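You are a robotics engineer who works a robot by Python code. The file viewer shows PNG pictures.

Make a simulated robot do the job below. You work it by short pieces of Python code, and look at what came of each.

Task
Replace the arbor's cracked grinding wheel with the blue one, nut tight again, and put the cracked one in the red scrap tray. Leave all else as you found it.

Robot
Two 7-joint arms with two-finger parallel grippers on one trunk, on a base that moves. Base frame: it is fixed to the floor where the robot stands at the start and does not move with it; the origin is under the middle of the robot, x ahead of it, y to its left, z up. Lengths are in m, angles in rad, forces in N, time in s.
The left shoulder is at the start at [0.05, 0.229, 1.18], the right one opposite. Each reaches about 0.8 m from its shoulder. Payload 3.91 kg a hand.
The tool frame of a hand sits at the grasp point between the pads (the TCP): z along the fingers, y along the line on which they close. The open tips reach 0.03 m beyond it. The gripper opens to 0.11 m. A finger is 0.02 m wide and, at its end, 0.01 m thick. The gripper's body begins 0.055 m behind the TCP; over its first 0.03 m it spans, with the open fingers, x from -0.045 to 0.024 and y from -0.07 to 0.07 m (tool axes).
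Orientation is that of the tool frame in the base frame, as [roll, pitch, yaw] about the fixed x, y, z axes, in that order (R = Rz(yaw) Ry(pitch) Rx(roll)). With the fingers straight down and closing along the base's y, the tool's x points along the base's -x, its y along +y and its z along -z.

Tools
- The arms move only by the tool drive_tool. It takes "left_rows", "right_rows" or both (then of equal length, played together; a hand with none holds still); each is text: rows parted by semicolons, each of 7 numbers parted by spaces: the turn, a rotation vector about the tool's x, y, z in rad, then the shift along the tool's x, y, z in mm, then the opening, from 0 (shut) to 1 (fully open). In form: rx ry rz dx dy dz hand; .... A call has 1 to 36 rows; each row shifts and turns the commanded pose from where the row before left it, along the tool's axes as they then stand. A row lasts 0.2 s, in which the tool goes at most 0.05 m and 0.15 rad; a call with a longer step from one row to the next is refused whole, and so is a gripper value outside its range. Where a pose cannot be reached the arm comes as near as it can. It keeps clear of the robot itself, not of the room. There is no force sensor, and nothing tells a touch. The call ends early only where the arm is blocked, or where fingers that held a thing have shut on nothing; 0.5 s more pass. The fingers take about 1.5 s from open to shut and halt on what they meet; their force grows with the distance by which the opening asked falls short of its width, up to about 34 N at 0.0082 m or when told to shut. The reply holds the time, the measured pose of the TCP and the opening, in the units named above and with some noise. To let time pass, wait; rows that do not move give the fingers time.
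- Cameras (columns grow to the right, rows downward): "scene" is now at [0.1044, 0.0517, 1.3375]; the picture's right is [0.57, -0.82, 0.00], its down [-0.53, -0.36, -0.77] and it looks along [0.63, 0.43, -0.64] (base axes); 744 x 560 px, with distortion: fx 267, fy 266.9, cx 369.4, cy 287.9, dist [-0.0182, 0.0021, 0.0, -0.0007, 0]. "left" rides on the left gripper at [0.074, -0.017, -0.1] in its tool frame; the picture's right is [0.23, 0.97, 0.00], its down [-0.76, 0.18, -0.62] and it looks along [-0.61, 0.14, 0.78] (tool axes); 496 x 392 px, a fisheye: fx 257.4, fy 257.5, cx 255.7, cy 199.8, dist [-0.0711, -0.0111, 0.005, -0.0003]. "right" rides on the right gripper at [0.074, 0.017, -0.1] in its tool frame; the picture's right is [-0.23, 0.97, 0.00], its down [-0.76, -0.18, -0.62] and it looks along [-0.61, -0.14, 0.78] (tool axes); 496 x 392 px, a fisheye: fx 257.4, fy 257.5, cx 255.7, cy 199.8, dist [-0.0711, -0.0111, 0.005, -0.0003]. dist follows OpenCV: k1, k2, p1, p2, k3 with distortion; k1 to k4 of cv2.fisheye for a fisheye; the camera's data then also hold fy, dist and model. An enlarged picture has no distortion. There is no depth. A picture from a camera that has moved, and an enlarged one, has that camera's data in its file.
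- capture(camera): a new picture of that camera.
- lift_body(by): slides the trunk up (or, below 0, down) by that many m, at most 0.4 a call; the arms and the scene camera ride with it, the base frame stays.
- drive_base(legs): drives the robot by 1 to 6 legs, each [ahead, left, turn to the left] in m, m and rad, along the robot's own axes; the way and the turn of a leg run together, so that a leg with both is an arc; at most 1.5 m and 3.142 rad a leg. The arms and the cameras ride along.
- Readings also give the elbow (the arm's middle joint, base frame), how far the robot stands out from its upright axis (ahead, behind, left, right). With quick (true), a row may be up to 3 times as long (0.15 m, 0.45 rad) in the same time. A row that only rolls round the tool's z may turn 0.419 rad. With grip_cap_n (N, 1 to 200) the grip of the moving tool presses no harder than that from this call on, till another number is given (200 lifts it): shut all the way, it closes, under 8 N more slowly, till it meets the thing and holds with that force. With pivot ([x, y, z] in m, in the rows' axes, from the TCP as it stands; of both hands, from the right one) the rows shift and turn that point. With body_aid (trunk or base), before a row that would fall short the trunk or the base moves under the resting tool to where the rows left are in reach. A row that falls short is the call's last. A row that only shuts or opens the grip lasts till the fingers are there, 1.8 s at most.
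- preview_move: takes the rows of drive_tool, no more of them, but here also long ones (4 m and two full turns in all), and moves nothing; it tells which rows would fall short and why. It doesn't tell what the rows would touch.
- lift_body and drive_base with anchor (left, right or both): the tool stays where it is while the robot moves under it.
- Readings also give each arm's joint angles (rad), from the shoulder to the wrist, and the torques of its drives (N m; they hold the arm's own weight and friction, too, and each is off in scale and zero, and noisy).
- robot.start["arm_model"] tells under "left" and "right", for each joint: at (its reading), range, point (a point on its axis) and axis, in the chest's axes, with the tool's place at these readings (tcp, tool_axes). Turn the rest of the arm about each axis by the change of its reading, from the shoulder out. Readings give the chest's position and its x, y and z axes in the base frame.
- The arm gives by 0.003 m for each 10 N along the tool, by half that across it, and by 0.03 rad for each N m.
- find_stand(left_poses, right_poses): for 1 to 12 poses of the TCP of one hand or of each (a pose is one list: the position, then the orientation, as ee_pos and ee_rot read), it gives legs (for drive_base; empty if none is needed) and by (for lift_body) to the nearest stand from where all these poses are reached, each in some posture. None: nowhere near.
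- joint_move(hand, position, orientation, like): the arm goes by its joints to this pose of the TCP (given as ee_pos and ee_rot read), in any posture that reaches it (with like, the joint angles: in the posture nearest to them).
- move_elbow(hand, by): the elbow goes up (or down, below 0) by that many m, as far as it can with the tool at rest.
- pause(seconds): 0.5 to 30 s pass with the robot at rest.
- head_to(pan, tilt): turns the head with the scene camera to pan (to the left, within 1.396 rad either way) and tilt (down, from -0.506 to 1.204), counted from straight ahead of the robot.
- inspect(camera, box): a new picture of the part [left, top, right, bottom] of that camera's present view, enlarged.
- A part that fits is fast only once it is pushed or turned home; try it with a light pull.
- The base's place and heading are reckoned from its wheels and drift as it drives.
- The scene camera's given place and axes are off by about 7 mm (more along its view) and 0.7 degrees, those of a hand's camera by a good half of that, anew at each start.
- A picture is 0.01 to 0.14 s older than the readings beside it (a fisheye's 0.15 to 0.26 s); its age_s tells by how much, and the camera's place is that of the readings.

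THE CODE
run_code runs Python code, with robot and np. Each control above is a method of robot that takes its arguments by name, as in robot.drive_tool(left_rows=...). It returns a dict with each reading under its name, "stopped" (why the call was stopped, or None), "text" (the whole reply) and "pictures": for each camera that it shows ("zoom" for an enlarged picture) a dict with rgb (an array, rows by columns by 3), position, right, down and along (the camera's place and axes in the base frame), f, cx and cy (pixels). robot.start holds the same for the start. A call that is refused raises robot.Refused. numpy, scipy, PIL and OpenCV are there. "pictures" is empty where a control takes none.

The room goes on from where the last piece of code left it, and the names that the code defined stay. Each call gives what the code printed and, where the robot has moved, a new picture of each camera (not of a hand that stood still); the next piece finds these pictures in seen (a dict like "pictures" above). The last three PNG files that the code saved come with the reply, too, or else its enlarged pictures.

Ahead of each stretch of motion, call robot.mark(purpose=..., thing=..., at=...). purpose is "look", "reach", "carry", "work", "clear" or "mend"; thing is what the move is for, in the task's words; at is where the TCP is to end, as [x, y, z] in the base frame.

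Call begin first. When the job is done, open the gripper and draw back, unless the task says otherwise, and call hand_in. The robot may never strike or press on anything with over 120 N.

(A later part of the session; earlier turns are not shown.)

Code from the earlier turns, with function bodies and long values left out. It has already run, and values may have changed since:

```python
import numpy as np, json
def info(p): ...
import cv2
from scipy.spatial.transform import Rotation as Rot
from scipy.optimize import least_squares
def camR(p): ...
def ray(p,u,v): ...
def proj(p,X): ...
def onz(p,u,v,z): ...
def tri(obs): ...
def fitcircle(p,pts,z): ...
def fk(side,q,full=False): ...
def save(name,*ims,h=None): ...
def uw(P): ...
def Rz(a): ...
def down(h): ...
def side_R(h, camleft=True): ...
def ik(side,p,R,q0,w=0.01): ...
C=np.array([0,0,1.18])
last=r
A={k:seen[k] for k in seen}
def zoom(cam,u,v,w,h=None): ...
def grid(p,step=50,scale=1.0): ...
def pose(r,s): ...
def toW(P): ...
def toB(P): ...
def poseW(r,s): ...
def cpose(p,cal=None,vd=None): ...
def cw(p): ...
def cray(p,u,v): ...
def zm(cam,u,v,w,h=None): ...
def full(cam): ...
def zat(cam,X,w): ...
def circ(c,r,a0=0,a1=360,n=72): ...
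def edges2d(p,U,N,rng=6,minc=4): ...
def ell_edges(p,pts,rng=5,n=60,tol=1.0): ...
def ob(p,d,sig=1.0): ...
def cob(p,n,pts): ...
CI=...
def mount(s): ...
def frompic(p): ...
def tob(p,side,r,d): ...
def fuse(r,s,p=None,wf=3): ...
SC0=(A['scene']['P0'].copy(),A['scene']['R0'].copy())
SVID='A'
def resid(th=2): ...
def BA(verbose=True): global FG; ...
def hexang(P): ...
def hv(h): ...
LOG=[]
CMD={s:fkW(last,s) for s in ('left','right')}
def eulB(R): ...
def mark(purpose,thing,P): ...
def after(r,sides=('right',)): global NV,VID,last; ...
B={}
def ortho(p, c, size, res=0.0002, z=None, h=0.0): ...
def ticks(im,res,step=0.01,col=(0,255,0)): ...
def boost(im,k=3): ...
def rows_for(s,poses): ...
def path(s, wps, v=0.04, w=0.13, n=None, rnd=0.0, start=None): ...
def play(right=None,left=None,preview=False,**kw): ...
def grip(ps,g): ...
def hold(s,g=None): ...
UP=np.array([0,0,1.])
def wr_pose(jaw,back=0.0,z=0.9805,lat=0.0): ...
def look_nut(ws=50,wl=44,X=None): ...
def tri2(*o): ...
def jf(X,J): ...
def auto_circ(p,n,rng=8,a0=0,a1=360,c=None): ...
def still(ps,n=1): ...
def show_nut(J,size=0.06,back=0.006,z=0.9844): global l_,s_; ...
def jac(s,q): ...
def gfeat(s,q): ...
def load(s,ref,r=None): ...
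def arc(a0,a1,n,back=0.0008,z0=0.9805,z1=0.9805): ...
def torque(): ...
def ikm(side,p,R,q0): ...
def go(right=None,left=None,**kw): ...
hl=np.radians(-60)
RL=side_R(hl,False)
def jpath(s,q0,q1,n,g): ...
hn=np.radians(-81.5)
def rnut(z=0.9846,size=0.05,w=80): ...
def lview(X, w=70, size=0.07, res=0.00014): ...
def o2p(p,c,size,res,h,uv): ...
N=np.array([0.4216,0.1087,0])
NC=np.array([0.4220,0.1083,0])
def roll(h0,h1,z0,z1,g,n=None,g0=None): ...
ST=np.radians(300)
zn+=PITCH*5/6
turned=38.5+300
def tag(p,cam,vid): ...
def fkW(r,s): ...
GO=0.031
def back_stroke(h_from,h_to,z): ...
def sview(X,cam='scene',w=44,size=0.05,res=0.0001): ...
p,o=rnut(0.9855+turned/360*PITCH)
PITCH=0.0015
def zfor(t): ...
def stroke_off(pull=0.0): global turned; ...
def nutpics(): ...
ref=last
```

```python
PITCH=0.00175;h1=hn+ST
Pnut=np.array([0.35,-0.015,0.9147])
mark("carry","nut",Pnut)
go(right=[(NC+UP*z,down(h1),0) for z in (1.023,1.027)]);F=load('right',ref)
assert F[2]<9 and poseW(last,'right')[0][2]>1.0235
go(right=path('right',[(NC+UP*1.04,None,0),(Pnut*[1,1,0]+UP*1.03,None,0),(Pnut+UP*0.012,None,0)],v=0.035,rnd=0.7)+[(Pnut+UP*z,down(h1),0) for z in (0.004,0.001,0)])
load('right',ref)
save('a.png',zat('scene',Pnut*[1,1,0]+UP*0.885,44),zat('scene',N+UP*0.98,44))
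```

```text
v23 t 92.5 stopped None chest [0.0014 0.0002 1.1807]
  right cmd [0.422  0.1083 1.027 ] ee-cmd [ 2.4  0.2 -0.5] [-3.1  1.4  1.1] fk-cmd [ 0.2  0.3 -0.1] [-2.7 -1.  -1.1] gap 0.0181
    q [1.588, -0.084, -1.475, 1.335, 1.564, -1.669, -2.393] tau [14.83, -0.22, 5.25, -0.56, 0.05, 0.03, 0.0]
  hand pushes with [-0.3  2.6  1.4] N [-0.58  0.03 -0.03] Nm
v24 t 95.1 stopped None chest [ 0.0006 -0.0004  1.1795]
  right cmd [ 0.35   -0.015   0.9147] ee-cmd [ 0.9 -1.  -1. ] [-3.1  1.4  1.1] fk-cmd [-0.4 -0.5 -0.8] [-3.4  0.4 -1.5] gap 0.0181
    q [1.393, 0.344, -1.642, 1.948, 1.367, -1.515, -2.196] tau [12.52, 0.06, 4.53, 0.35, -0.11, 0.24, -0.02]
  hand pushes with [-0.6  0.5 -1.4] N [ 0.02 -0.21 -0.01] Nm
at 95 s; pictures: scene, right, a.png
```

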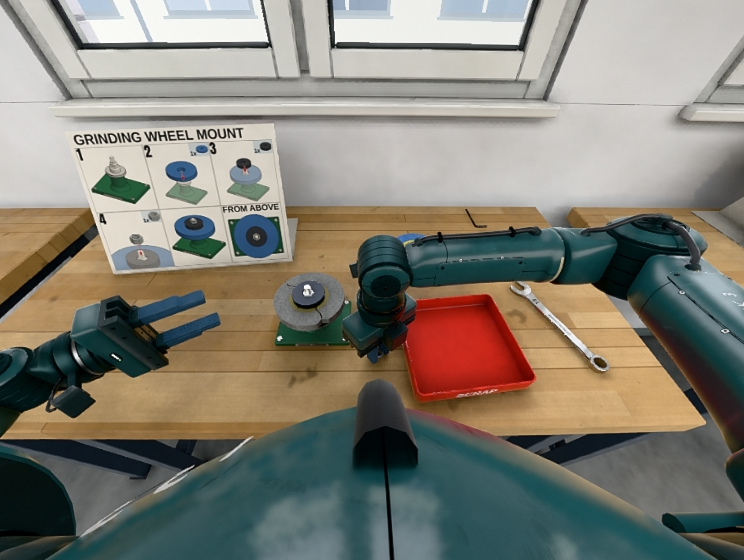

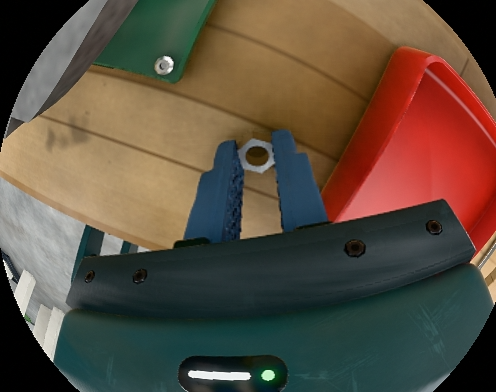

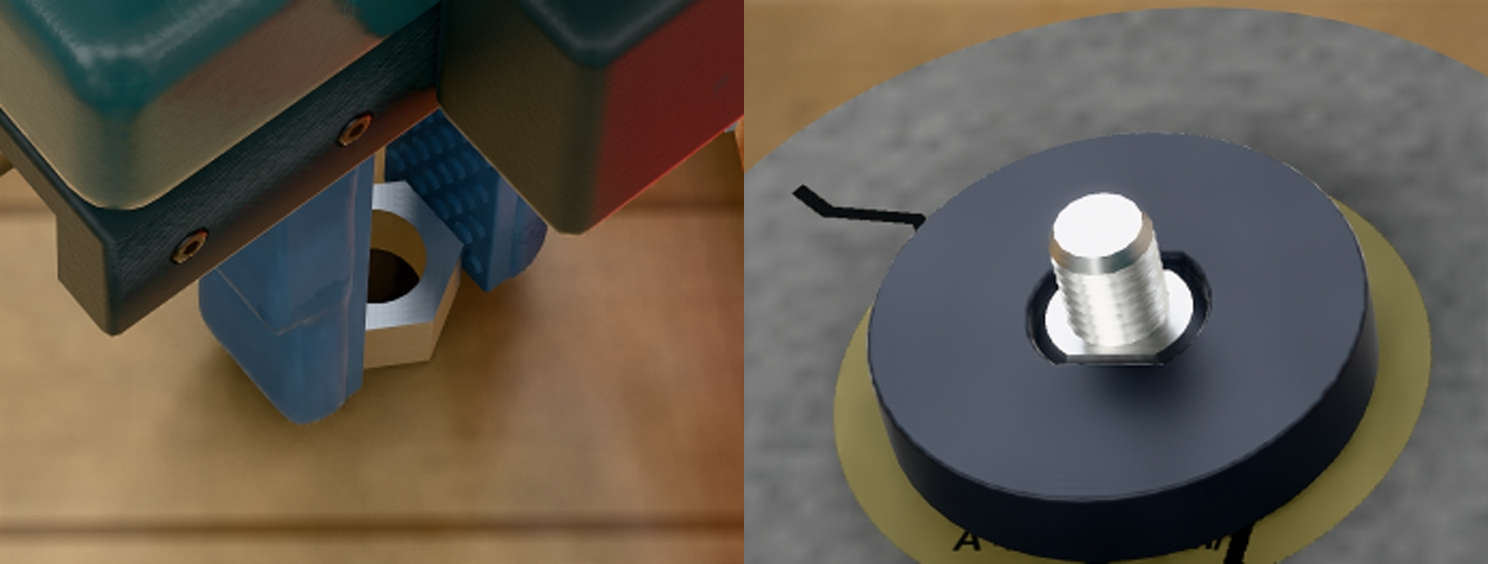

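```python
hf=np.pi;Pf=NC+UP*0.9962
mark("clear","nut",Pnut+UP*0.05)
go(right=hold('right',0.033))
B['nutdown']=zat('right',Pnut*[1,1,0]+UP*0.89,70)
mark("reach","flange",Pf)
ps=path('right',[(Pnut+UP*0.04,None,0.035),(Pnut*[1,1,0]+[0.005,0.01,1.025],None,0.06),(NC+[-0.005,-0.01,1.042],down(hf),0.075),(NC+UP*1.03,None,None),(Pf+UP*0.006,None,None)],v=0.035,rnd=0.5)
go(right=grip(ps+[(Pf,down(hf),0.072)],0))
B['fl0']=zat('right',N+UP*0.9756,70);B['fl0w']=zat('right',N+UP*0.9756,140)
def rortho(p,z,size=0.05,res=0.0001):
    Pt,R=frompic(p);h=np.arctan2(-R[1,0],-R[0,0]);return ticks(ortho(p,[Pt[0],Pt[1],z],size,res,h=h),res,0.005)
save('a.png',B['fl0w'],rortho(B['fl0'],0.9756),lview(N+UP*0.975,90,0.1,0.0002))
```

```text
v25 t 95.7 stopped None chest [ 0.0006 -0.0004  1.1796]
  right cmd [ 0.35   -0.015   0.9147] ee-cmd [ 0.8 -0.9 -1.2] [-3.1  1.4  1.1] fk-cmd [-0.4 -0.5 -0.7] [-3.4  0.4 -1.5] gap 0.0331
    q [1.393, 0.344, -1.642, 1.948, 1.367, -1.515, -2.196] tau [12.5, 0.28, 4.65, 0.56, 0.03, 0.15, 0.0]
v26 t 99.3 stopped None chest [0.0001 0.     1.1806]
  right cmd [0.422  0.1083 0.9962] ee-cmd [ 0.8  0.4 -2.1] [ 0.6  2.  -2. ] fk-cmd [-0.4  0.9 -1.8] [ 0.8 -1.9 -1.2] gap 0.0573
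    q [1.541, -0.079, -1.524, 1.346, 1.529, -1.611, -1.717] tau [14.8, 0.35, 5.01, -0.53, -0.02, 0.14, 0.04]
at 99 s; pictures: scene, right, a.png
```

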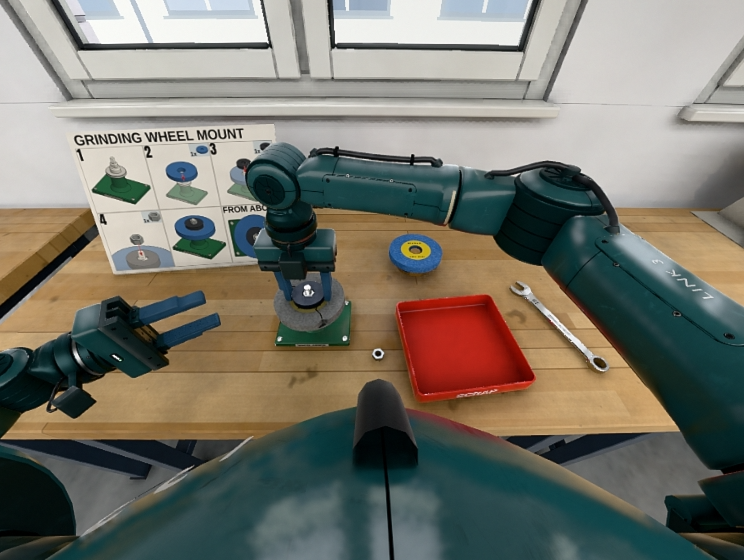

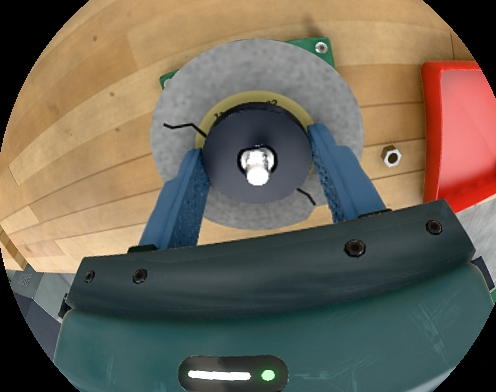

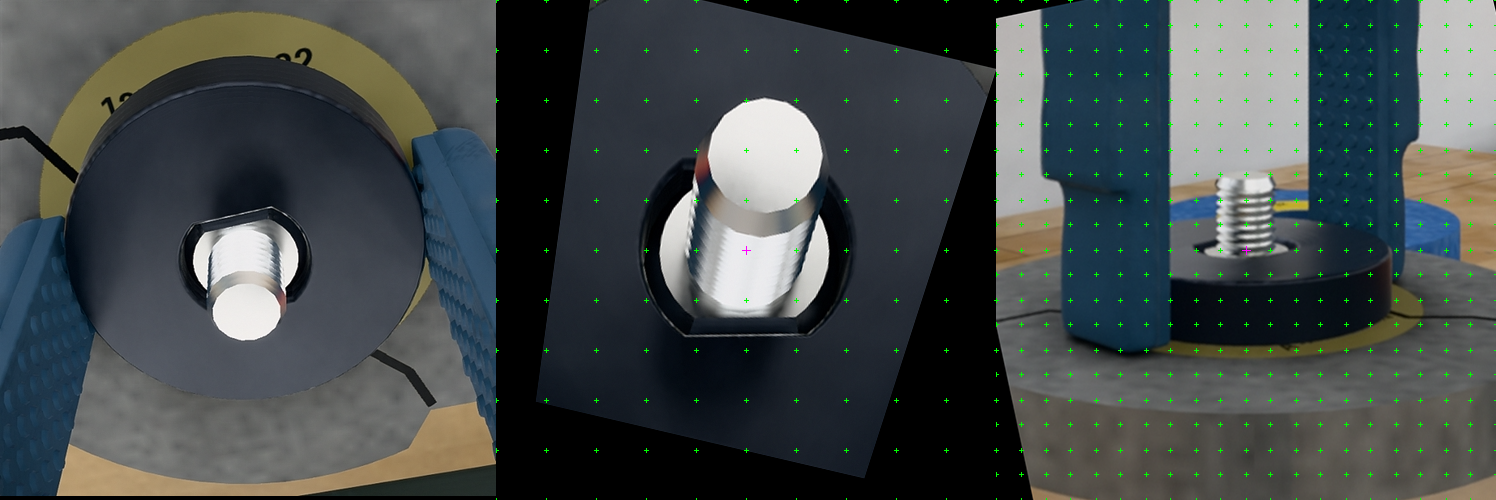

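```python
Ls=[poseW(l[1],'left') for l in LOG[10:]]
print(np.array([l[0] for l in Ls]).round(4).tolist(),Rot.from_matrix([l[1]@RL.T for l in Ls]).mean().as_rotvec())
CMD['left']=(np.mean([l[0] for l in Ls[-4:]],0),RL.copy())
Pfl=np.array([0.29,0.02,0.9115]);Rf=down(hf)
pr=[(Pf+UP*z,Rf,0) for z in (0.003,0.009,0.018,0.03)]
pr+=path('right',[(Pf+UP*0.045,None,0),(Pfl*[1,1,0]+UP*1.03,None,0),(Pfl+UP*0.012,None,0)],v=0.035,rnd=0.6,start=pr[-1])+[(Pfl+UP*z,Rf,0) for z in (0.004,0.001,0)]
ZW=0.9558
pl=hold('left',0.04)*4+path('left',[(N-0.11*hv(hl)+UP*ZW,RL,0.04)],v=0.012)
mark("carry","flange",Pfl)
go(right=pr,left=pl);load('right',ref)
save('a.png',zat('right',Pfl*[1,1,0]+UP*0.89,140),lview(N+UP*0.955,170,0.16,0.0003))
```

```text
[[0.3359, 0.2567, 1.0212], [0.3361, 0.2571, 1.0211], [0.336, 0.2572, 1.0212], [0.336, 0.2578, 1.0208], [0.3359, 0.2574, 1.0211], [0.3351, 0.2573, 1.0213], [0.3352, 0.2574, 1.0212], [0.3354, 0.2574, 1.0214], [0.3354, 0.2574, 1.0212], [0.3352, 0.2575, 1.0212], [0.3354, 0.2574, 1.0212], [0.3354, 0.2574, 1.0212], [0.3354, 0.2574, 1.0213], [0.3354, 0.2574, 1.0213], [0.3354, 0.2574, 1.0212], [0.3354, 0.2574, 1.0213]] [-0.003  -0.0004 -0.002 ]
v27 t 103.1 stopped None chest [ 0.0006 -0.0002  1.1817]
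  right cmd [0.29   0.02   0.9115] ee-cmd [ 0.   2.  -1.1] [ 0.6  2.  -2. ] fk-cmd [0.1 0.7 0.4] [-0.  -0.6 -0.1] gap 0.0573
    q [1.398, 0.204, -1.698, 2.032, 1.346, -1.503, -1.295] tau [12.51, -0.58, 4.99, 0.2, -0.07, 0.17, -0.02]
  left cmd [0.3666 0.204  0.9558] ee-cmd [ 1.7  0.1 -0.7] [-2.9 -0.5 -2. ] fk-cmd [ 0.4 -0.1  1.1] [-4.3 -0.5  1.3] gap 0.0415
    q [-0.405, 0.822, 0.023, 2.07, 2.367, -0.703, -0.054] tau [2.87, 6.25, 3.9, 5.0, 0.71, -0.06, 0.02]
  hand pushes with [0.2 2.3 0.8] N [-0.39 -0.01 -0.01] Nm
at 103 s; pictures: scene, right, left, a.png
```

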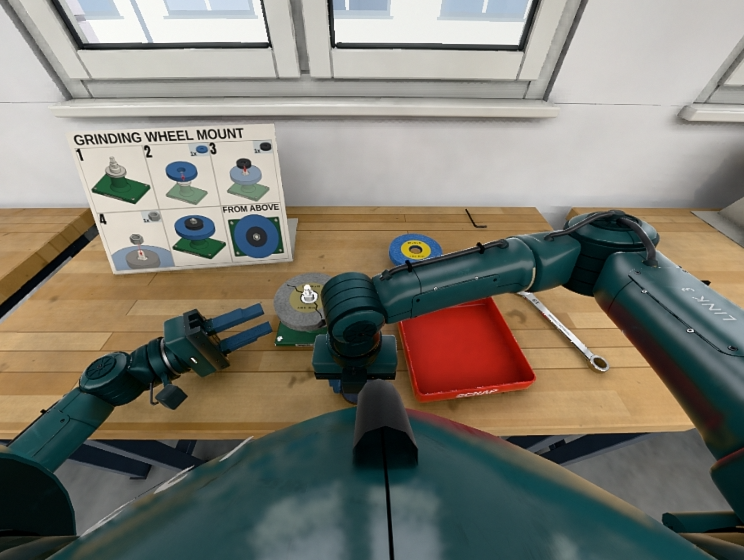

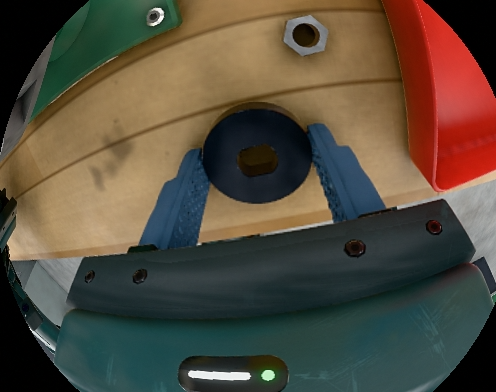

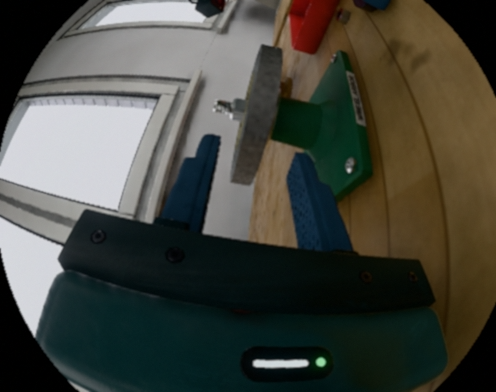

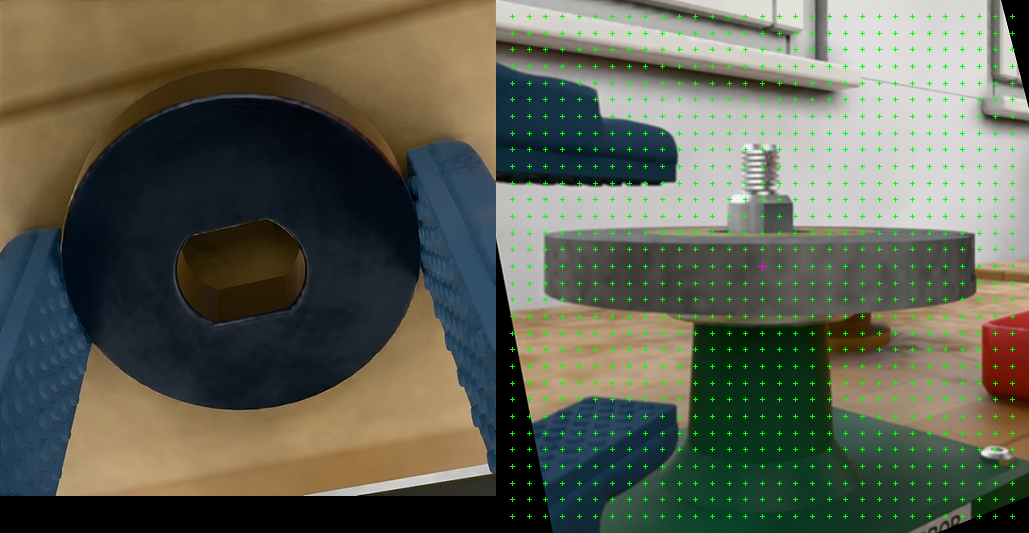

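```python
def fit_side(p,c0,r=0.0625,th=0.016,rng=6,tilt=False):
    # wheel centre (mid plane) from the near top and bottom edges and the two sides
    x=np.r_[c0,0,0];q=cw(p);Pc=q['position']
    def model(x):
        c=x[:3];d=Pc-c;az=np.degrees(np.arctan2(d[1],d[0]));lim=np.degrees(np.arccos(r/np.linalg.norm(d[:2])));Rt=Rot.from_rotvec([x[3],x[4],0]).as_matrix();X=[];X2=[]
        for sg in (1,-1):
            P=circ([0,0,sg*th/2],r,az+A0,az+lim-12,20);X.append(P);X2.append(P+UP*sg*1e-4)
        for sg in SIDES:
            for z in np.linspace(-0.005,0.005,6): P=r*hv(np.radians(az+sg*lim))+UP*z;X.append([P]);X2.append([P*[1.002,1.002,1]])
        U=proj(q,np.vstack(X)@Rt.T+c);Nn=proj(q,np.vstack(X2)@Rt.T+c)-U;return U,Nn/np.linalg.norm(Nn,axis=1)[:,None]
    for rg in (rng,3):
        U,Nn=model(x);E=[edges2d(p,[u],[n],rg,1.5) for u,n in zip(U,Nn)];ok=np.array([len(e)>0 for e in E]);E=np.array([e[0] for e in E if len(e)])
        s=least_squares(lambda x:np.r_[((model(x)[0][ok]-E)*Nn[ok]).sum(1),x[3:]*(10 if tilt else 1e4)],x,loss='cauchy',f_scale=0.7,x_scale=0.001);x=s.x
    im=p['rgb'].copy()
    for u in model(x)[0]: cv2.circle(im,tuple(np.round(u).astype(int).tolist()),1,(255,0,0),-1)
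    return x,np.median(np.abs(s.fun)),im
A0=-55;SIDES=(1,-1)
pl_=zat('left',N+UP*0.955,160);x,e,im=fit_side(pl_,N+UP*0.957);Pt,Rt=frompic(pl_);print(x,e,'in tool',Rt.T@(x[:3]-Pt))
save('a.png',im)
```

```text
[ 0.4237  0.1078  0.9572 -0.     -0.    ] 0.5309968844471777 in tool [-0.0009 -0.0006  0.1112]
at 103 s; pictures: a.png
```

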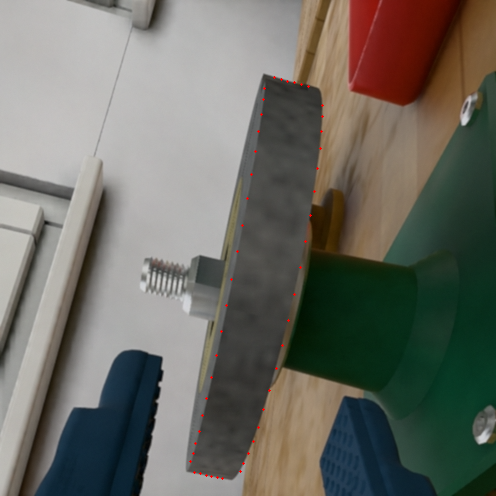

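```python
Ppin=N-0.063*hv(hl)+UP*0.9564;LIFT=0.052
Pho=NC+[0,-0.0375,0.9638+LIFT+0.0297+0.001]   # right TCP with the tips level with the wheel's top
pr=[(Pfl-UP*0.0008,Rf,0),(Pfl-UP*0.0008,Rf,0.072)]
pr+=path('right',[(Pfl+UP*0.05,None,0.072),(Pfl+[0.02,0.005,0.14],None,0.068),(Pho+UP*0.02,None,0.065)],v=0.035,rnd=0.8,start=pr[-1])
pl=hold('left')*4+path('left',[(Ppin,RL,0.034)],v=0.009);pl+=[pl[-1]]*(len(pr)-len(pl));pl=grip(pl,0)
refL=last
mark("reach","cracked wheel",Ppin)
go(right=pr,left=pl);load('left',refL)
B['pin0']=zat('left',N+UP*0.955,200);A0=-10;SIDES=(1,);x,e,im=fit_side(B['pin0'],N+UP*0.957);Pt,Rt=frompic(B['pin0']);print(x,e,'in tool',Rt.T@(x[:3]-Pt))
B['top0']=zat('right',N+UP*0.9638,70)
save('a.png',im,B['top0'])
```

```text
v28 t 106.6 stopped None chest [ 0.0004 -0.0017  1.178 ]
  right cmd [0.422  0.0708 1.0665] ee-cmd [-0.3 -0.1 -2.3] [ 2.6  2.  -2. ] fk-cmd [-0.7  0.2 -1.6] [ 2.3  0.2 -2.8] gap 0.0645
    q [1.662, 0.035, -1.436, 1.45, 1.646, -1.716, -1.712] tau [14.53, 1.32, 4.64, -1.03, -0.01, 0.19, -0.01]
  left cmd [0.3901 0.1633 0.9564] ee-cmd [ 1.9 -1.  -0.7] [-2.4 -1.4  2. ] fk-cmd [ 0.5  0.1 -0.4] [-1.3  0.4 -0. ] gap 0.0158
    q [-0.222, 0.813, -0.173, 2.07, 2.258, -0.579, 0.042] tau [4.66, 5.97, 3.76, 5.42, 0.54, 0.06, 0.1]
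  hand pushes with [ 1.9 -2.1  1.4] N [ 0.48  0.37 -0.03] Nm
[ 0.4238  0.1062  0.9555 -0.      0.    ] 0.128073490091226 in tool [-0.      0.0003  0.0655]
at 107 s; pictures: scene, right, left, a.png
```

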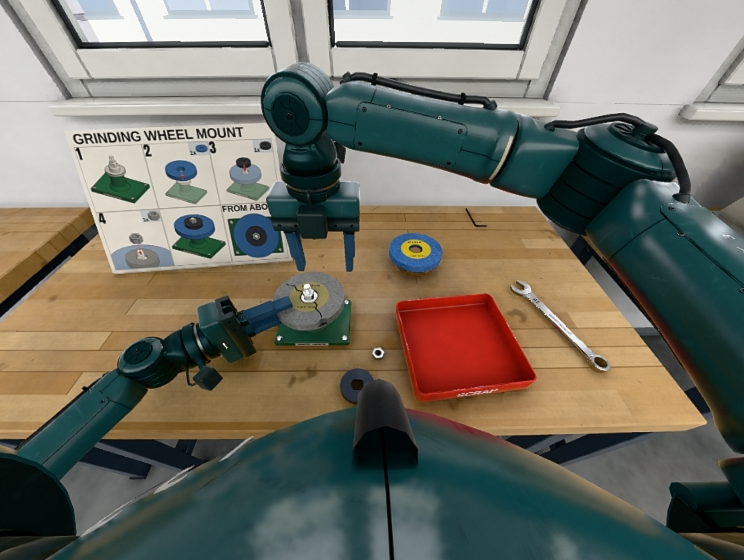

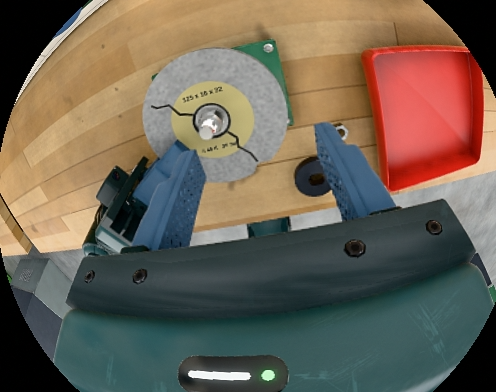

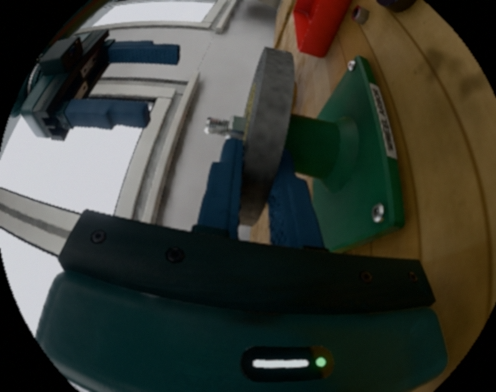

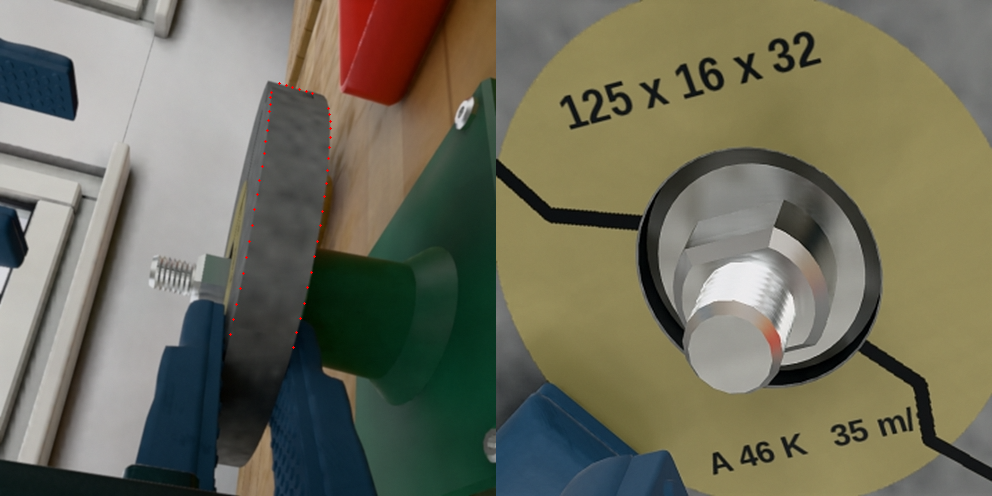

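```python
mark("carry","cracked wheel",Ppin+UP*LIFT)
go(left=[(Ppin+UP*z,RL,0) for z in (0.002,0.006,0.012,0.02,0.032,0.044,0.0505,LIFT,LIFT)],right=hold('right'));load('left',refL)
def top_fit(c0,cam='right',w=110,r=0.0351,a0=0,a1=360,rng=10):
    p=zat(cam,np.array(c0),w);c=np.r_[c0,r]
    for rg in (rng,3):
        E=auto_circ(p,None,rg,a0,a1,c);D=np.array([ray(cw(p),*u)[1] for u in E]);P=cpose(p)[0]
        f=lambda x:np.linalg.norm((P+D*((x[2]-P[2])/D[:,2])[:,None])[:,:2]-x[:2],axis=1)-r
        s=least_squares(f,c[:3],loss='cauchy',f_scale=0.00015,x_scale=0.001);c[:3]=s.x
    im=p['rgb'].copy()
    for u in proj(cw(p),circ(c[:3],r,a0,a1,40)): cv2.circle(im,tuple(np.round(u).astype(int).tolist()),1,(255,0,0),-1)
    Pt,Rt=frompic(p) if cam!='scene' else (np.zeros(3),np.eye(3))
    print('circle',c[:3],'in tool',(Rt.T@(c[:3]-Pt)*1e3).round(2),'res',np.median(np.abs(s.fun)).round(5));return c[:3],im
B['pin1']=zat('left',N+UP*(0.955+LIFT),200);x,e,im=fit_side(B['pin1'],N+[0.002,-0.002,0.955+LIFT],tilt=True);Pt,Rt=frompic(B['pin1']);print(x,e,'in tool',Rt.T@(x[:3]-Pt))
c,im2=top_fit(N+UP*(0.9638+LIFT),w=130,a0=-170,a1=60)
save('a.png',im,im2)
```

```text
v29 t 108.7 stopped None chest [ 0.0026 -0.0004  1.1804]
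  right cmd [0.422  0.0708 1.0665] ee-cmd [ 0.2  0.1 -2.2] [ 2.6  2.  -2. ] fk-cmd [-0.8  0.3 -1.3] [ 1.5 -0.2 -1.6] gap 0.0645
    q [1.658, 0.035, -1.438, 1.452, 1.642, -1.714, -1.712] tau [14.88, 0.88, 5.53, -0.68, -0.02, 0.21, 0.0]
  left cmd [0.3901 0.1633 1.0084] ee-cmd [0.5 1.4 0.2] [-0.2 -1.3  1. ] fk-cmd [-0.1  0.8  1.1] [-0.1 -2.8 -0.9] gap 0.0158
    q [-0.19, 0.944, -0.147, 2.189, 2.274, -0.483, 0.182] tau [5.31, 5.95, 5.41, 5.92, 1.04, 0.3, 0.06]
  hand pushes with [-2.8  1.2  4.1] N [-0.14 -0.04  0.4 ] Nm
[0.423  0.1073 1.0084 0.0039 0.0044] 0.19704284807515293 in tool [-0.      0.0007  0.0658]
circle [0.4208 0.11   1.0158] in tool [ -0.83 -38.76  49.17] res 1e-05
at 109 s; pictures: scene, left, a.png
```

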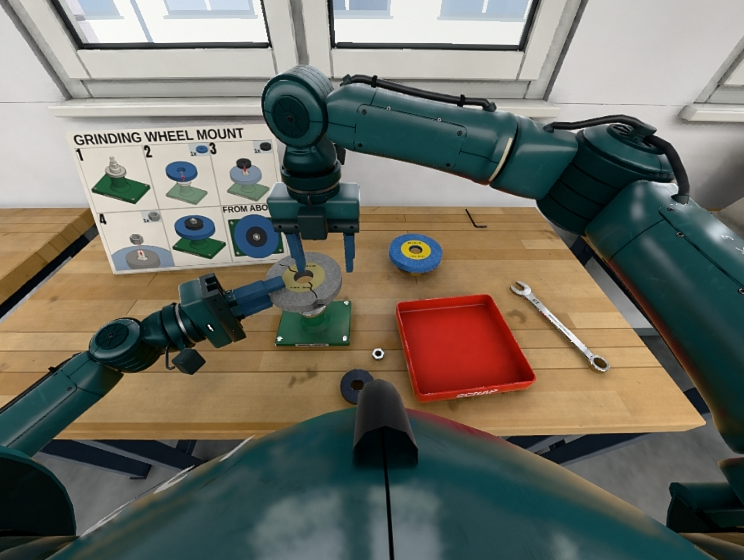

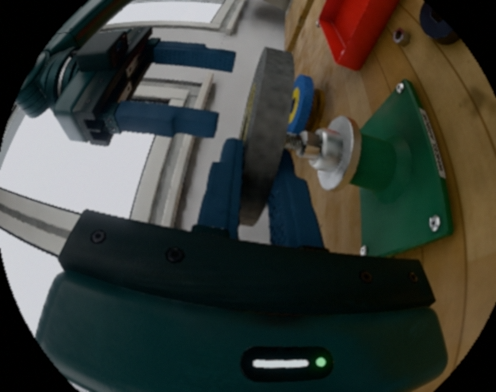

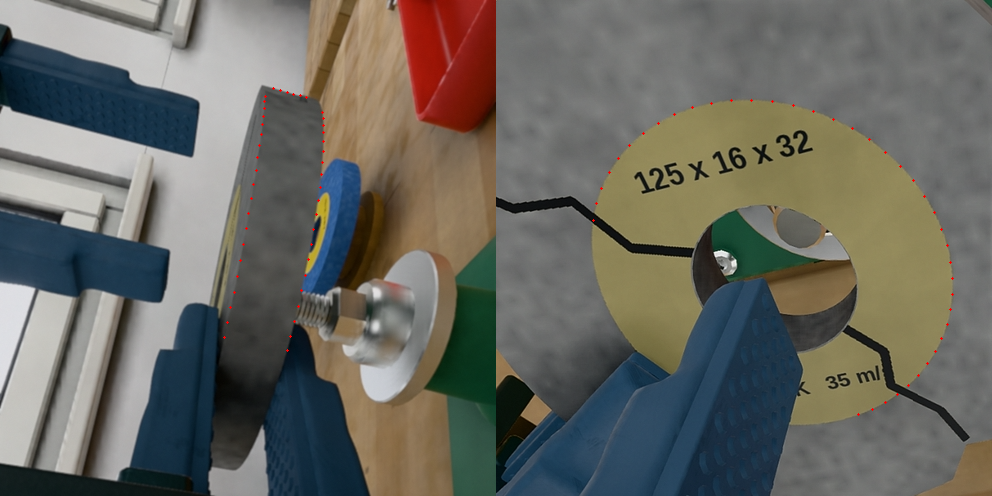

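```python
Pg=CMD['right'][0]+[-0.0008,0.0012,-0.0325]
mark("reach","cracked wheel",Pg)
go(right=grip(path('right',[(Pg+UP*0.018,None,None),(Pg,None,None)],v=0.011),0),left=hold('left'))
assert 0.045<last['right_finger_gap']<0.055
load('right',ref);load('left',refL)
c,im2=top_fit(N+UP*(0.9638+LIFT),w=150,a0=-170,a1=60)
mark("clear","cracked wheel",Ppin+UP*LIFT)
go(left=hold('left',0.036),right=hold('right'))
c,im3=top_fit(c,w=150,a0=-170,a1=60)
B['pin2']=zat('left',N+UP*(0.955+LIFT),200);x,e,im=fit_side(B['pin2'],N+[0.002,-0.002,0.955+LIFT],tilt=True);Pt,Rt=frompic(B['pin2']);print(x,e,'in tool',Rt.T@(x[:3]-Pt))
save('a.png',im,im3)
```

```text
v30 t 111.0 stopped None chest [ 0.0026 -0.0004  1.1804]
  right cmd [0.4212 0.072  1.034 ] ee-cmd [-0.1 -0.5 -1.8] [ 3.6 -0.  -2. ] fk-cmd [-0.9  0.8 -0.7] [ 3.4  0.5 -2.9] gap 0.0496
    q [1.602, 0.038, -1.473, 1.471, 1.593, -1.669, -1.703] tau [14.35, 0.74, 4.84, -0.56, 0.12, -0.04, -0.17]
  left cmd [0.3901 0.1633 1.0084] ee-cmd [ 0.4  1.2 -0.2] [ 1.2 -1.6  5. ] fk-cmd [-0.   0.8  0.5] [-0.1 -1.2  2.9] gap 0.0158
    q [-0.192, 0.944, -0.148, 2.19, 2.272, -0.478, 0.183] tau [6.54, 5.19, 5.55, 5.11, 0.98, 0.4, -0.01]
  hand pushes with [-0.9 -0.7 -0.3] N [-0.02 -0.03  0.14] Nm
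  hand pushes with [ 6.5 -1.9  2.5] N [-0.44 -0.31 -0.72] Nm
circle [0.4206 0.1103 1.016 ] in tool [ -0.1  -37.72  17.26] res 2e-05
v31 t 112.4 stopped None chest [ 0.0024 -0.0004  1.1804]
  right cmd [0.4212 0.072  1.034 ] ee-cmd [-0.2 -0.3 -1.2] [-3.6 -1.   2. ] fk-cmd [-1.6 -0.3 -0.6] [-3.3  1.   3.3] gap 0.0494
    q [1.604, 0.038, -1.475, 1.473, 1.595, -1.674, -1.707] tau [16.41, 1.17, 6.71, -0.6, 0.01, 0.21, -0.04]
  left cmd [0.3901 0.1633 1.0084] ee-cmd [ 1.6  0.1 -0.4] [ 1.2 -1.6  5. ] fk-cmd [0.2 1.1 0.2] [ 0.2 -0.7  3.6] gap 0.0364
    q [-0.192, 0.944, -0.148, 2.189, 2.272, -0.478, 0.183] tau [4.59, 5.87, 4.28, 4.46, 0.51, 0.21, 0.0]
circle [0.4198 0.1095 1.0159] in tool [ -0.12 -37.73  17.13] res 3e-05
[0.4232 0.107  1.0066 0.0004 0.0035] 0.2294920295826029 in tool [0.0007 0.0017 0.0659]
at 112 s; pictures: scene, right, left, a.png
```

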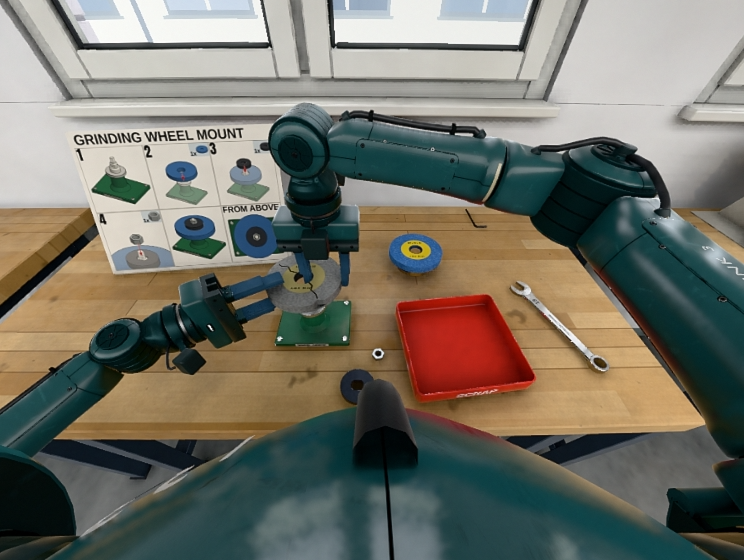

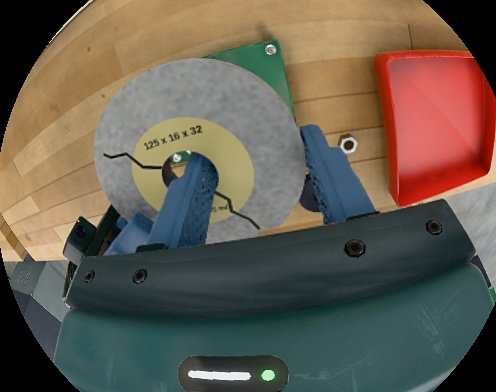

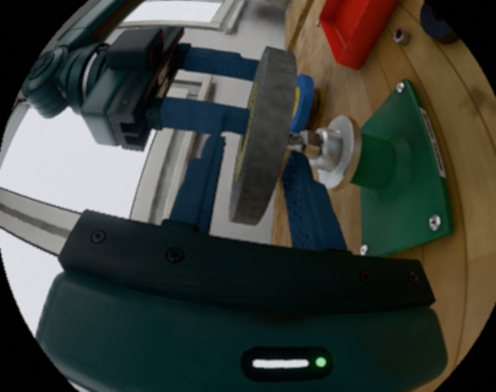

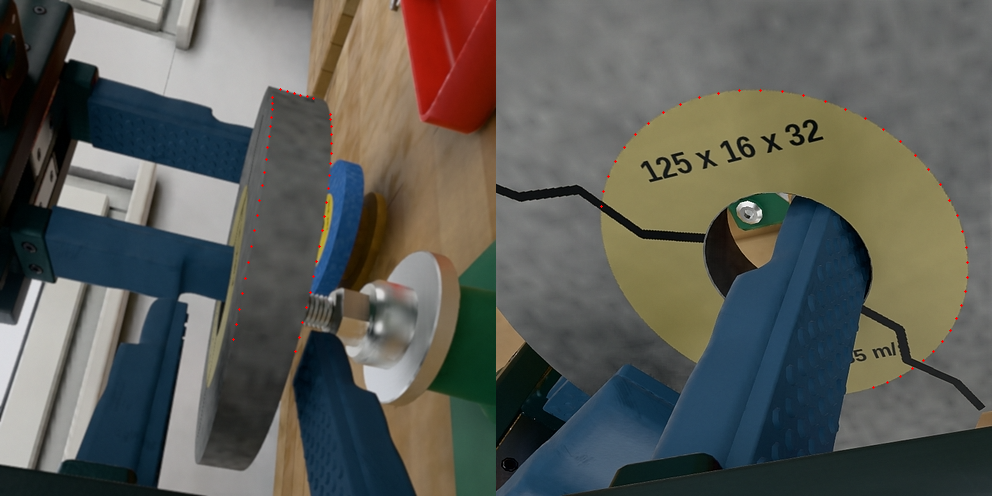

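```python
Pt_=np.array([0.368,-0.1947,0.9165])
ps=path('right',[(Pg+[0.008,-0.05,0.002],None,0),(Pg+[-0.01,-0.13,0.0],None,0),(Pt_+UP*0.075,None,0),(Pt_+UP*0.014,None,0)],v=0.032,rnd=0.8)+[(Pt_+UP*z,Rf,0) for z in (0.005,0.0015,0)]
refw=last
mark("carry","cracked wheel",Pt_)
go(right=ps);load('right',refw)
# depth of the stand's peg under the blue wheel's top
c=CI['bb'][:3]
save('a.png',*[ticks(ortho(p,c,0.05,0.0001),0.0001,0.005) for p in (B['rblue'],A['s_blue'],A['r_blue'])])
print([cpose(p)[0]-c for p in (B['rblue'],A['s_blue'],A['r_blue'])])
```

```text
v32 t 115.8 stopped None chest [ 0.0023 -0.0005  1.1805]
  right cmd [ 0.368  -0.1947  0.9165] ee-cmd [0.9 0.3 0.4] [-2.6  1.   2. ] fk-cmd [-0.7  0.1  0.8] [0.  0.9 3.1] gap 0.0494
    q [1.351, 0.939, -1.58, 2.142, 1.361, -1.485, -1.932] tau [12.27, 0.98, 5.3, 0.55, -0.07, 0.21, 0.05]
  hand pushes with [ 0.9  3.6 -2.7] N [-0.73  0.08 -0.09] Nm
[array([-0.1258, -0.0207,  0.1847]), array([-0.4935,  0.1143,  0.4047]), array([-0.3228,  0.1894,  0.3516])]
at 116 s; pictures: scene, right, a.png
```

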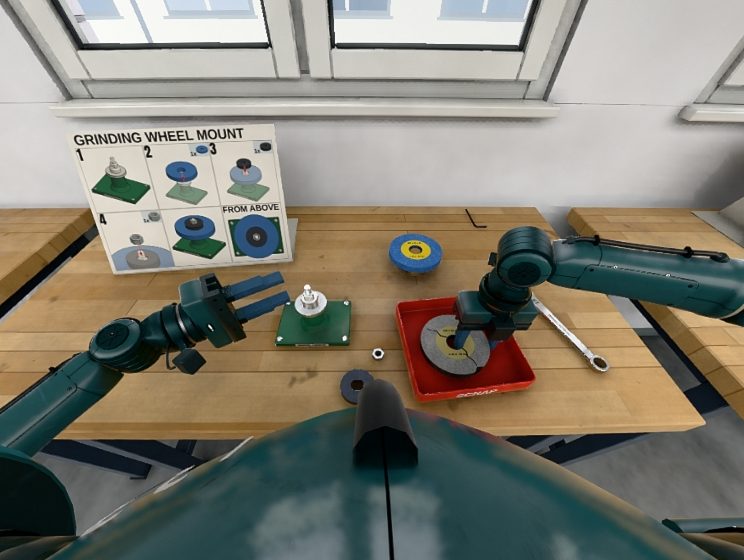

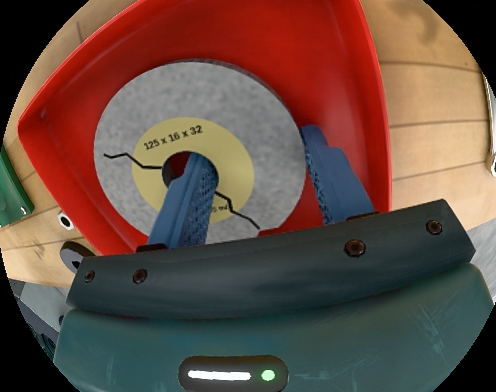

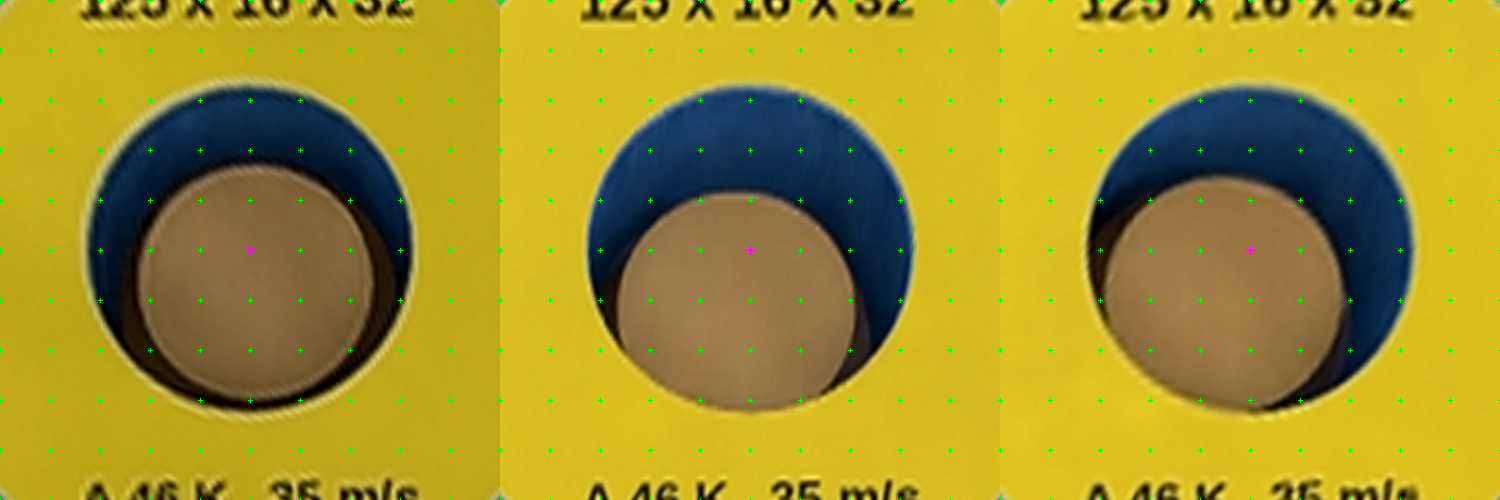

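```python
c,im=top_fit(Pt_*[1,1,0]+[0,0.0377,0.8995],w=150,a0=-170,a1=60)
Pb=np.array([0.6042,-0.1470,0.9237+0.0297+0.001])
mark("clear","cracked wheel",Pt_+UP*0.06)
go(right=hold('right',0.064))
mark("reach","blue wheel",Pb)
ps=path('right',[(Pt_+UP*0.065,None,0.064),(Pb+[-0.02,-0.004,0.04],None,None),(Pb+UP*0.01,None,None)],v=0.038,rnd=0.6)
go(right=ps+[(Pb+UP*z,Rf,0.064) for z in (0.0045,0.0035)])
c,im=top_fit(CI['bl'][:3],w=150,a0=-170,a1=80)
save('a.png',im)
```

```text
circle [ 0.3675 -0.1567  0.9002] in tool [ -0.1  -37.71  17.13] res 1e-05
v33 t 117.2 stopped None chest [ 0.0023 -0.0005  1.1804]
  right cmd [ 0.368  -0.1947  0.9165] ee-cmd [ 1.3 -1.7 -1.4] [-2.6  1.   2. ] fk-cmd [-0.7  0.  -0.9] [0.8 1.9 3.5] gap 0.0644
    q [1.347, 0.939, -1.581, 2.14, 1.358, -1.482, -1.934] tau [10.77, 0.7, 4.36, 0.38, -0.11, 0.27, 0.0]
v34 t 119.9 stopped None chest [ 0.0023 -0.0004  1.18  ]
  right cmd [ 0.6042 -0.147   0.9579] ee-cmd [ 1.9  0.4 -0.5] [-2.6  1.   2. ] fk-cmd [ 0.1  0.1 -0.8] [1.  1.6 2.1] gap 0.0644
    q [1.473, 0.316, -1.487, 0.944, 1.466, -1.56, -2.519] tau [17.62, 0.45, 4.22, -0.16, -0.1, 0.21, 0.02]
circle [ 0.6043 -0.1092  0.9233] in tool [ -0.26 -37.45  33.9 ] res 0.0
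at 120 s; pictures: scene, right, a.png
```

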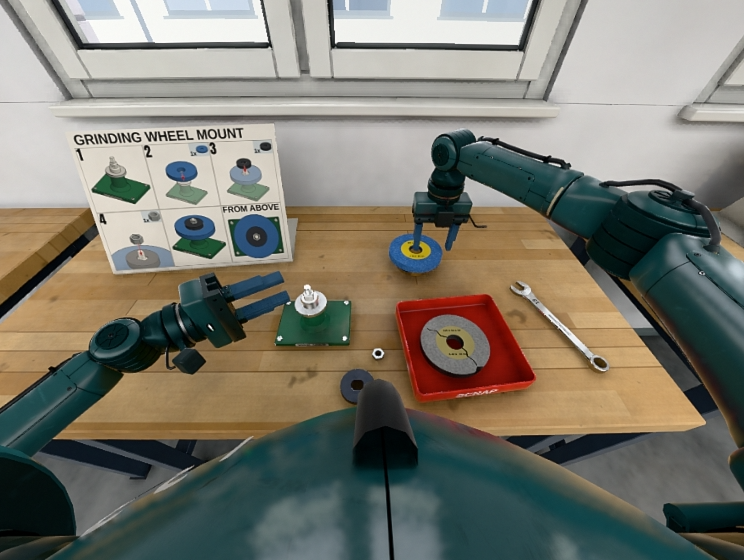

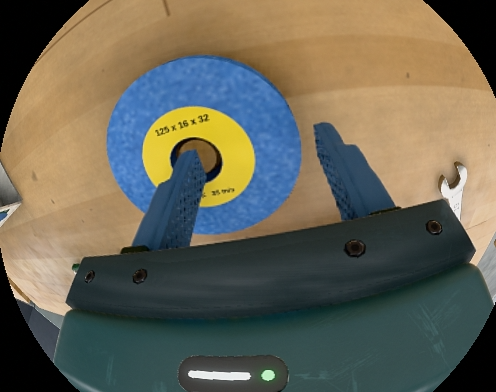

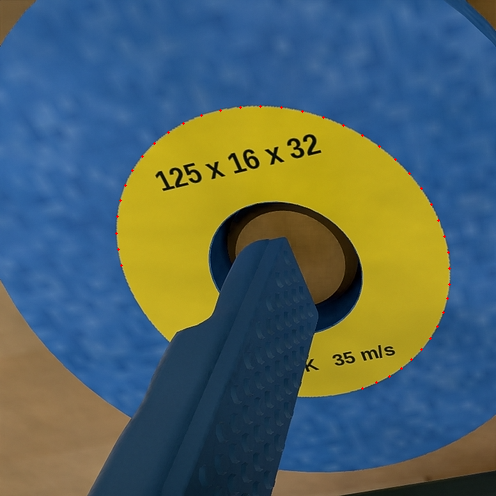

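```python
Pbg=CMD['right'][0]+[-0.0002,0,-0.0085]
mark("reach","blue wheel",Pbg)
go(right=grip([(Pbg+UP*0.003,Rf,0.064),(Pbg,Rf,0.06)],0))
c,im0=top_fit(CI['bl'][:3],w=150,a0=-170,a1=80)
assert 0.046<last['right_finger_gap']<0.053
mark("carry","blue wheel",Pg+UP*0.008)
go(right=[(Pbg+UP*z,Rf,0) for z in (0.003,0.006,0.007)])
c,im=top_fit(c+UP*0.006,w=150,a0=-170,a1=80)
save('a.png',im,zat('scene',c,70))
```

```text
v35 t 121.5 stopped None chest [ 0.0021 -0.0002  1.1801]
  right cmd [ 0.604  -0.147   0.9494] ee-cmd [ 0.8  0.2 -0.9] [ 3.6 -1.   1. ] fk-cmd [-0.4  0.1 -1. ] [4.1 1.2 0.2] gap 0.0495
    q [1.457, 0.318, -1.487, 0.946, 1.459, -1.545, -2.517] tau [16.23, 2.1, 2.56, -0.55, -0.3, -0.14, -0.01]
circle [ 0.604  -0.1089  0.9235] in tool [ -0.07 -37.64  25.34] res 0.0
v36 t 122.3 stopped None chest [ 0.0025 -0.0005  1.1807]
  right cmd [ 0.604  -0.147   0.9564] ee-cmd [-0.5 -0.5 -2.5] [-6.6  2.   0. ] fk-cmd [-0.5 -0.5 -2.1] [-5.4 -0.1 -0.8] gap 0.0495
    q [1.478, 0.319, -1.513, 0.951, 1.478, -1.546, -2.51] tau [20.67, 0.32, 4.99, -0.25, 0.1, 0.17, 0.02]
circle [ 0.6035 -0.11    0.9285] in tool [ -0.16 -37.65  25.35] res 4e-05
at 122 s; pictures: scene, right, a.png
```

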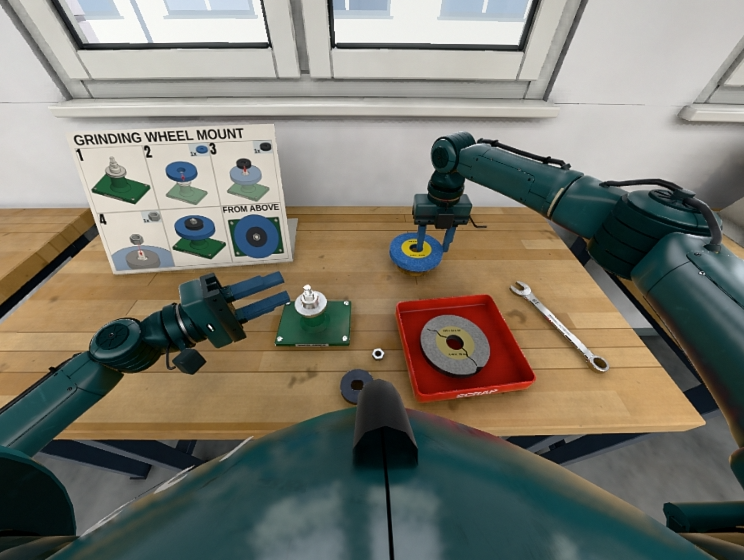

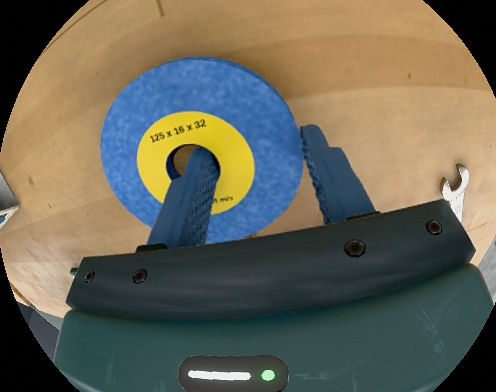

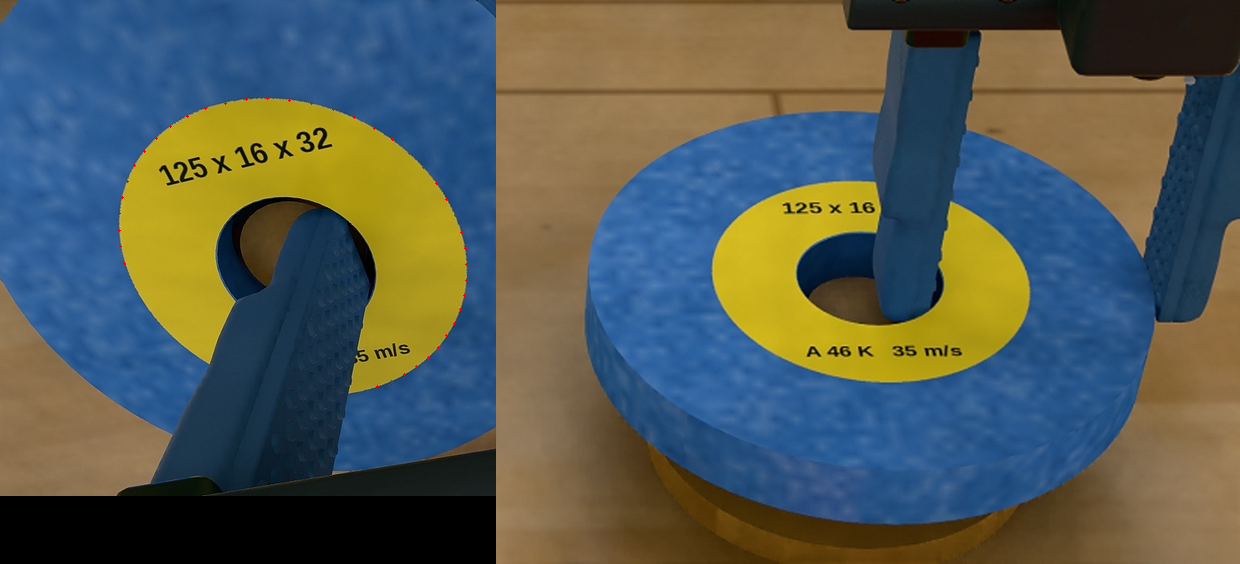

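```python
Pg2=Pg+[0.0007,0.0002,0.0092]
ps=path('right',[(Pbg+UP*0.04,None,0),(Pbg+[-0.05,0.06,0.088],None,0),(Pg2+[0.065,-0.085,0.002],None,0),(Pg2+[0.008,-0.012,0],None,0)],v=0.026,rnd=0.6)
ps+=[(Pg2+k*np.array([0.008,-0.012,0]),Rf,0) for k in (0.35,0.07,0)]
mark("carry","blue wheel",Pg2)
go(right=ps,left=hold('left'))
c,im3=top_fit(N+UP*(0.9638+LIFT),w=150,a0=-170,a1=60)
def side_chk(z):
    p=zat('left',N+UP*z,200);x,e,im=fit_side(p,N+[0.002,-0.002,z],tilt=True);Pt,Rt=frompic(p);print(x,round(e,2),'in left tool',(Rt.T@(x[:3]-Pt)*1e3).round(2));return im
save('a.png',side_chk(0.955+LIFT),im3)
```

```text
v37 t 126.0 stopped None chest [ 0.001  -0.001   1.1764]
  right cmd [0.4219 0.0722 1.0432] ee-cmd [1.1 1.1 0.1] [-2.6  0.   0. ] fk-cmd [-0.5  0.8 -1.3] [-1.3 -0.3 -0.6] gap 0.0491
    q [1.62, 0.031, -1.454, 1.457, 1.606, -1.695, -1.71] tau [15.81, 0.63, 6.11, -0.96, -0.12, 0.24, 0.05]
  left cmd [0.3901 0.1633 1.0084] ee-cmd [2.  1.6 0.8] [-1.1 -1.8  2. ] fk-cmd [ 0.5  1.  -0.1] [ 0.4 -1.7  4. ] gap 0.0364
    q [-0.187, 0.953, -0.147, 2.196, 2.272, -0.471, 0.194] tau [4.35, 5.96, 4.25, 4.46, 0.45, 0.21, -0.02]
circle [0.4219 0.1107 1.017 ] in tool [ -0.1  -37.67  25.34] res 2e-05
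[ 0.4288  0.0997  1.0065 -0.0092  0.0065] 0.4 in left tool [-0.04  2.26 75.14]
at 126 s; pictures: scene, right, a.png
```

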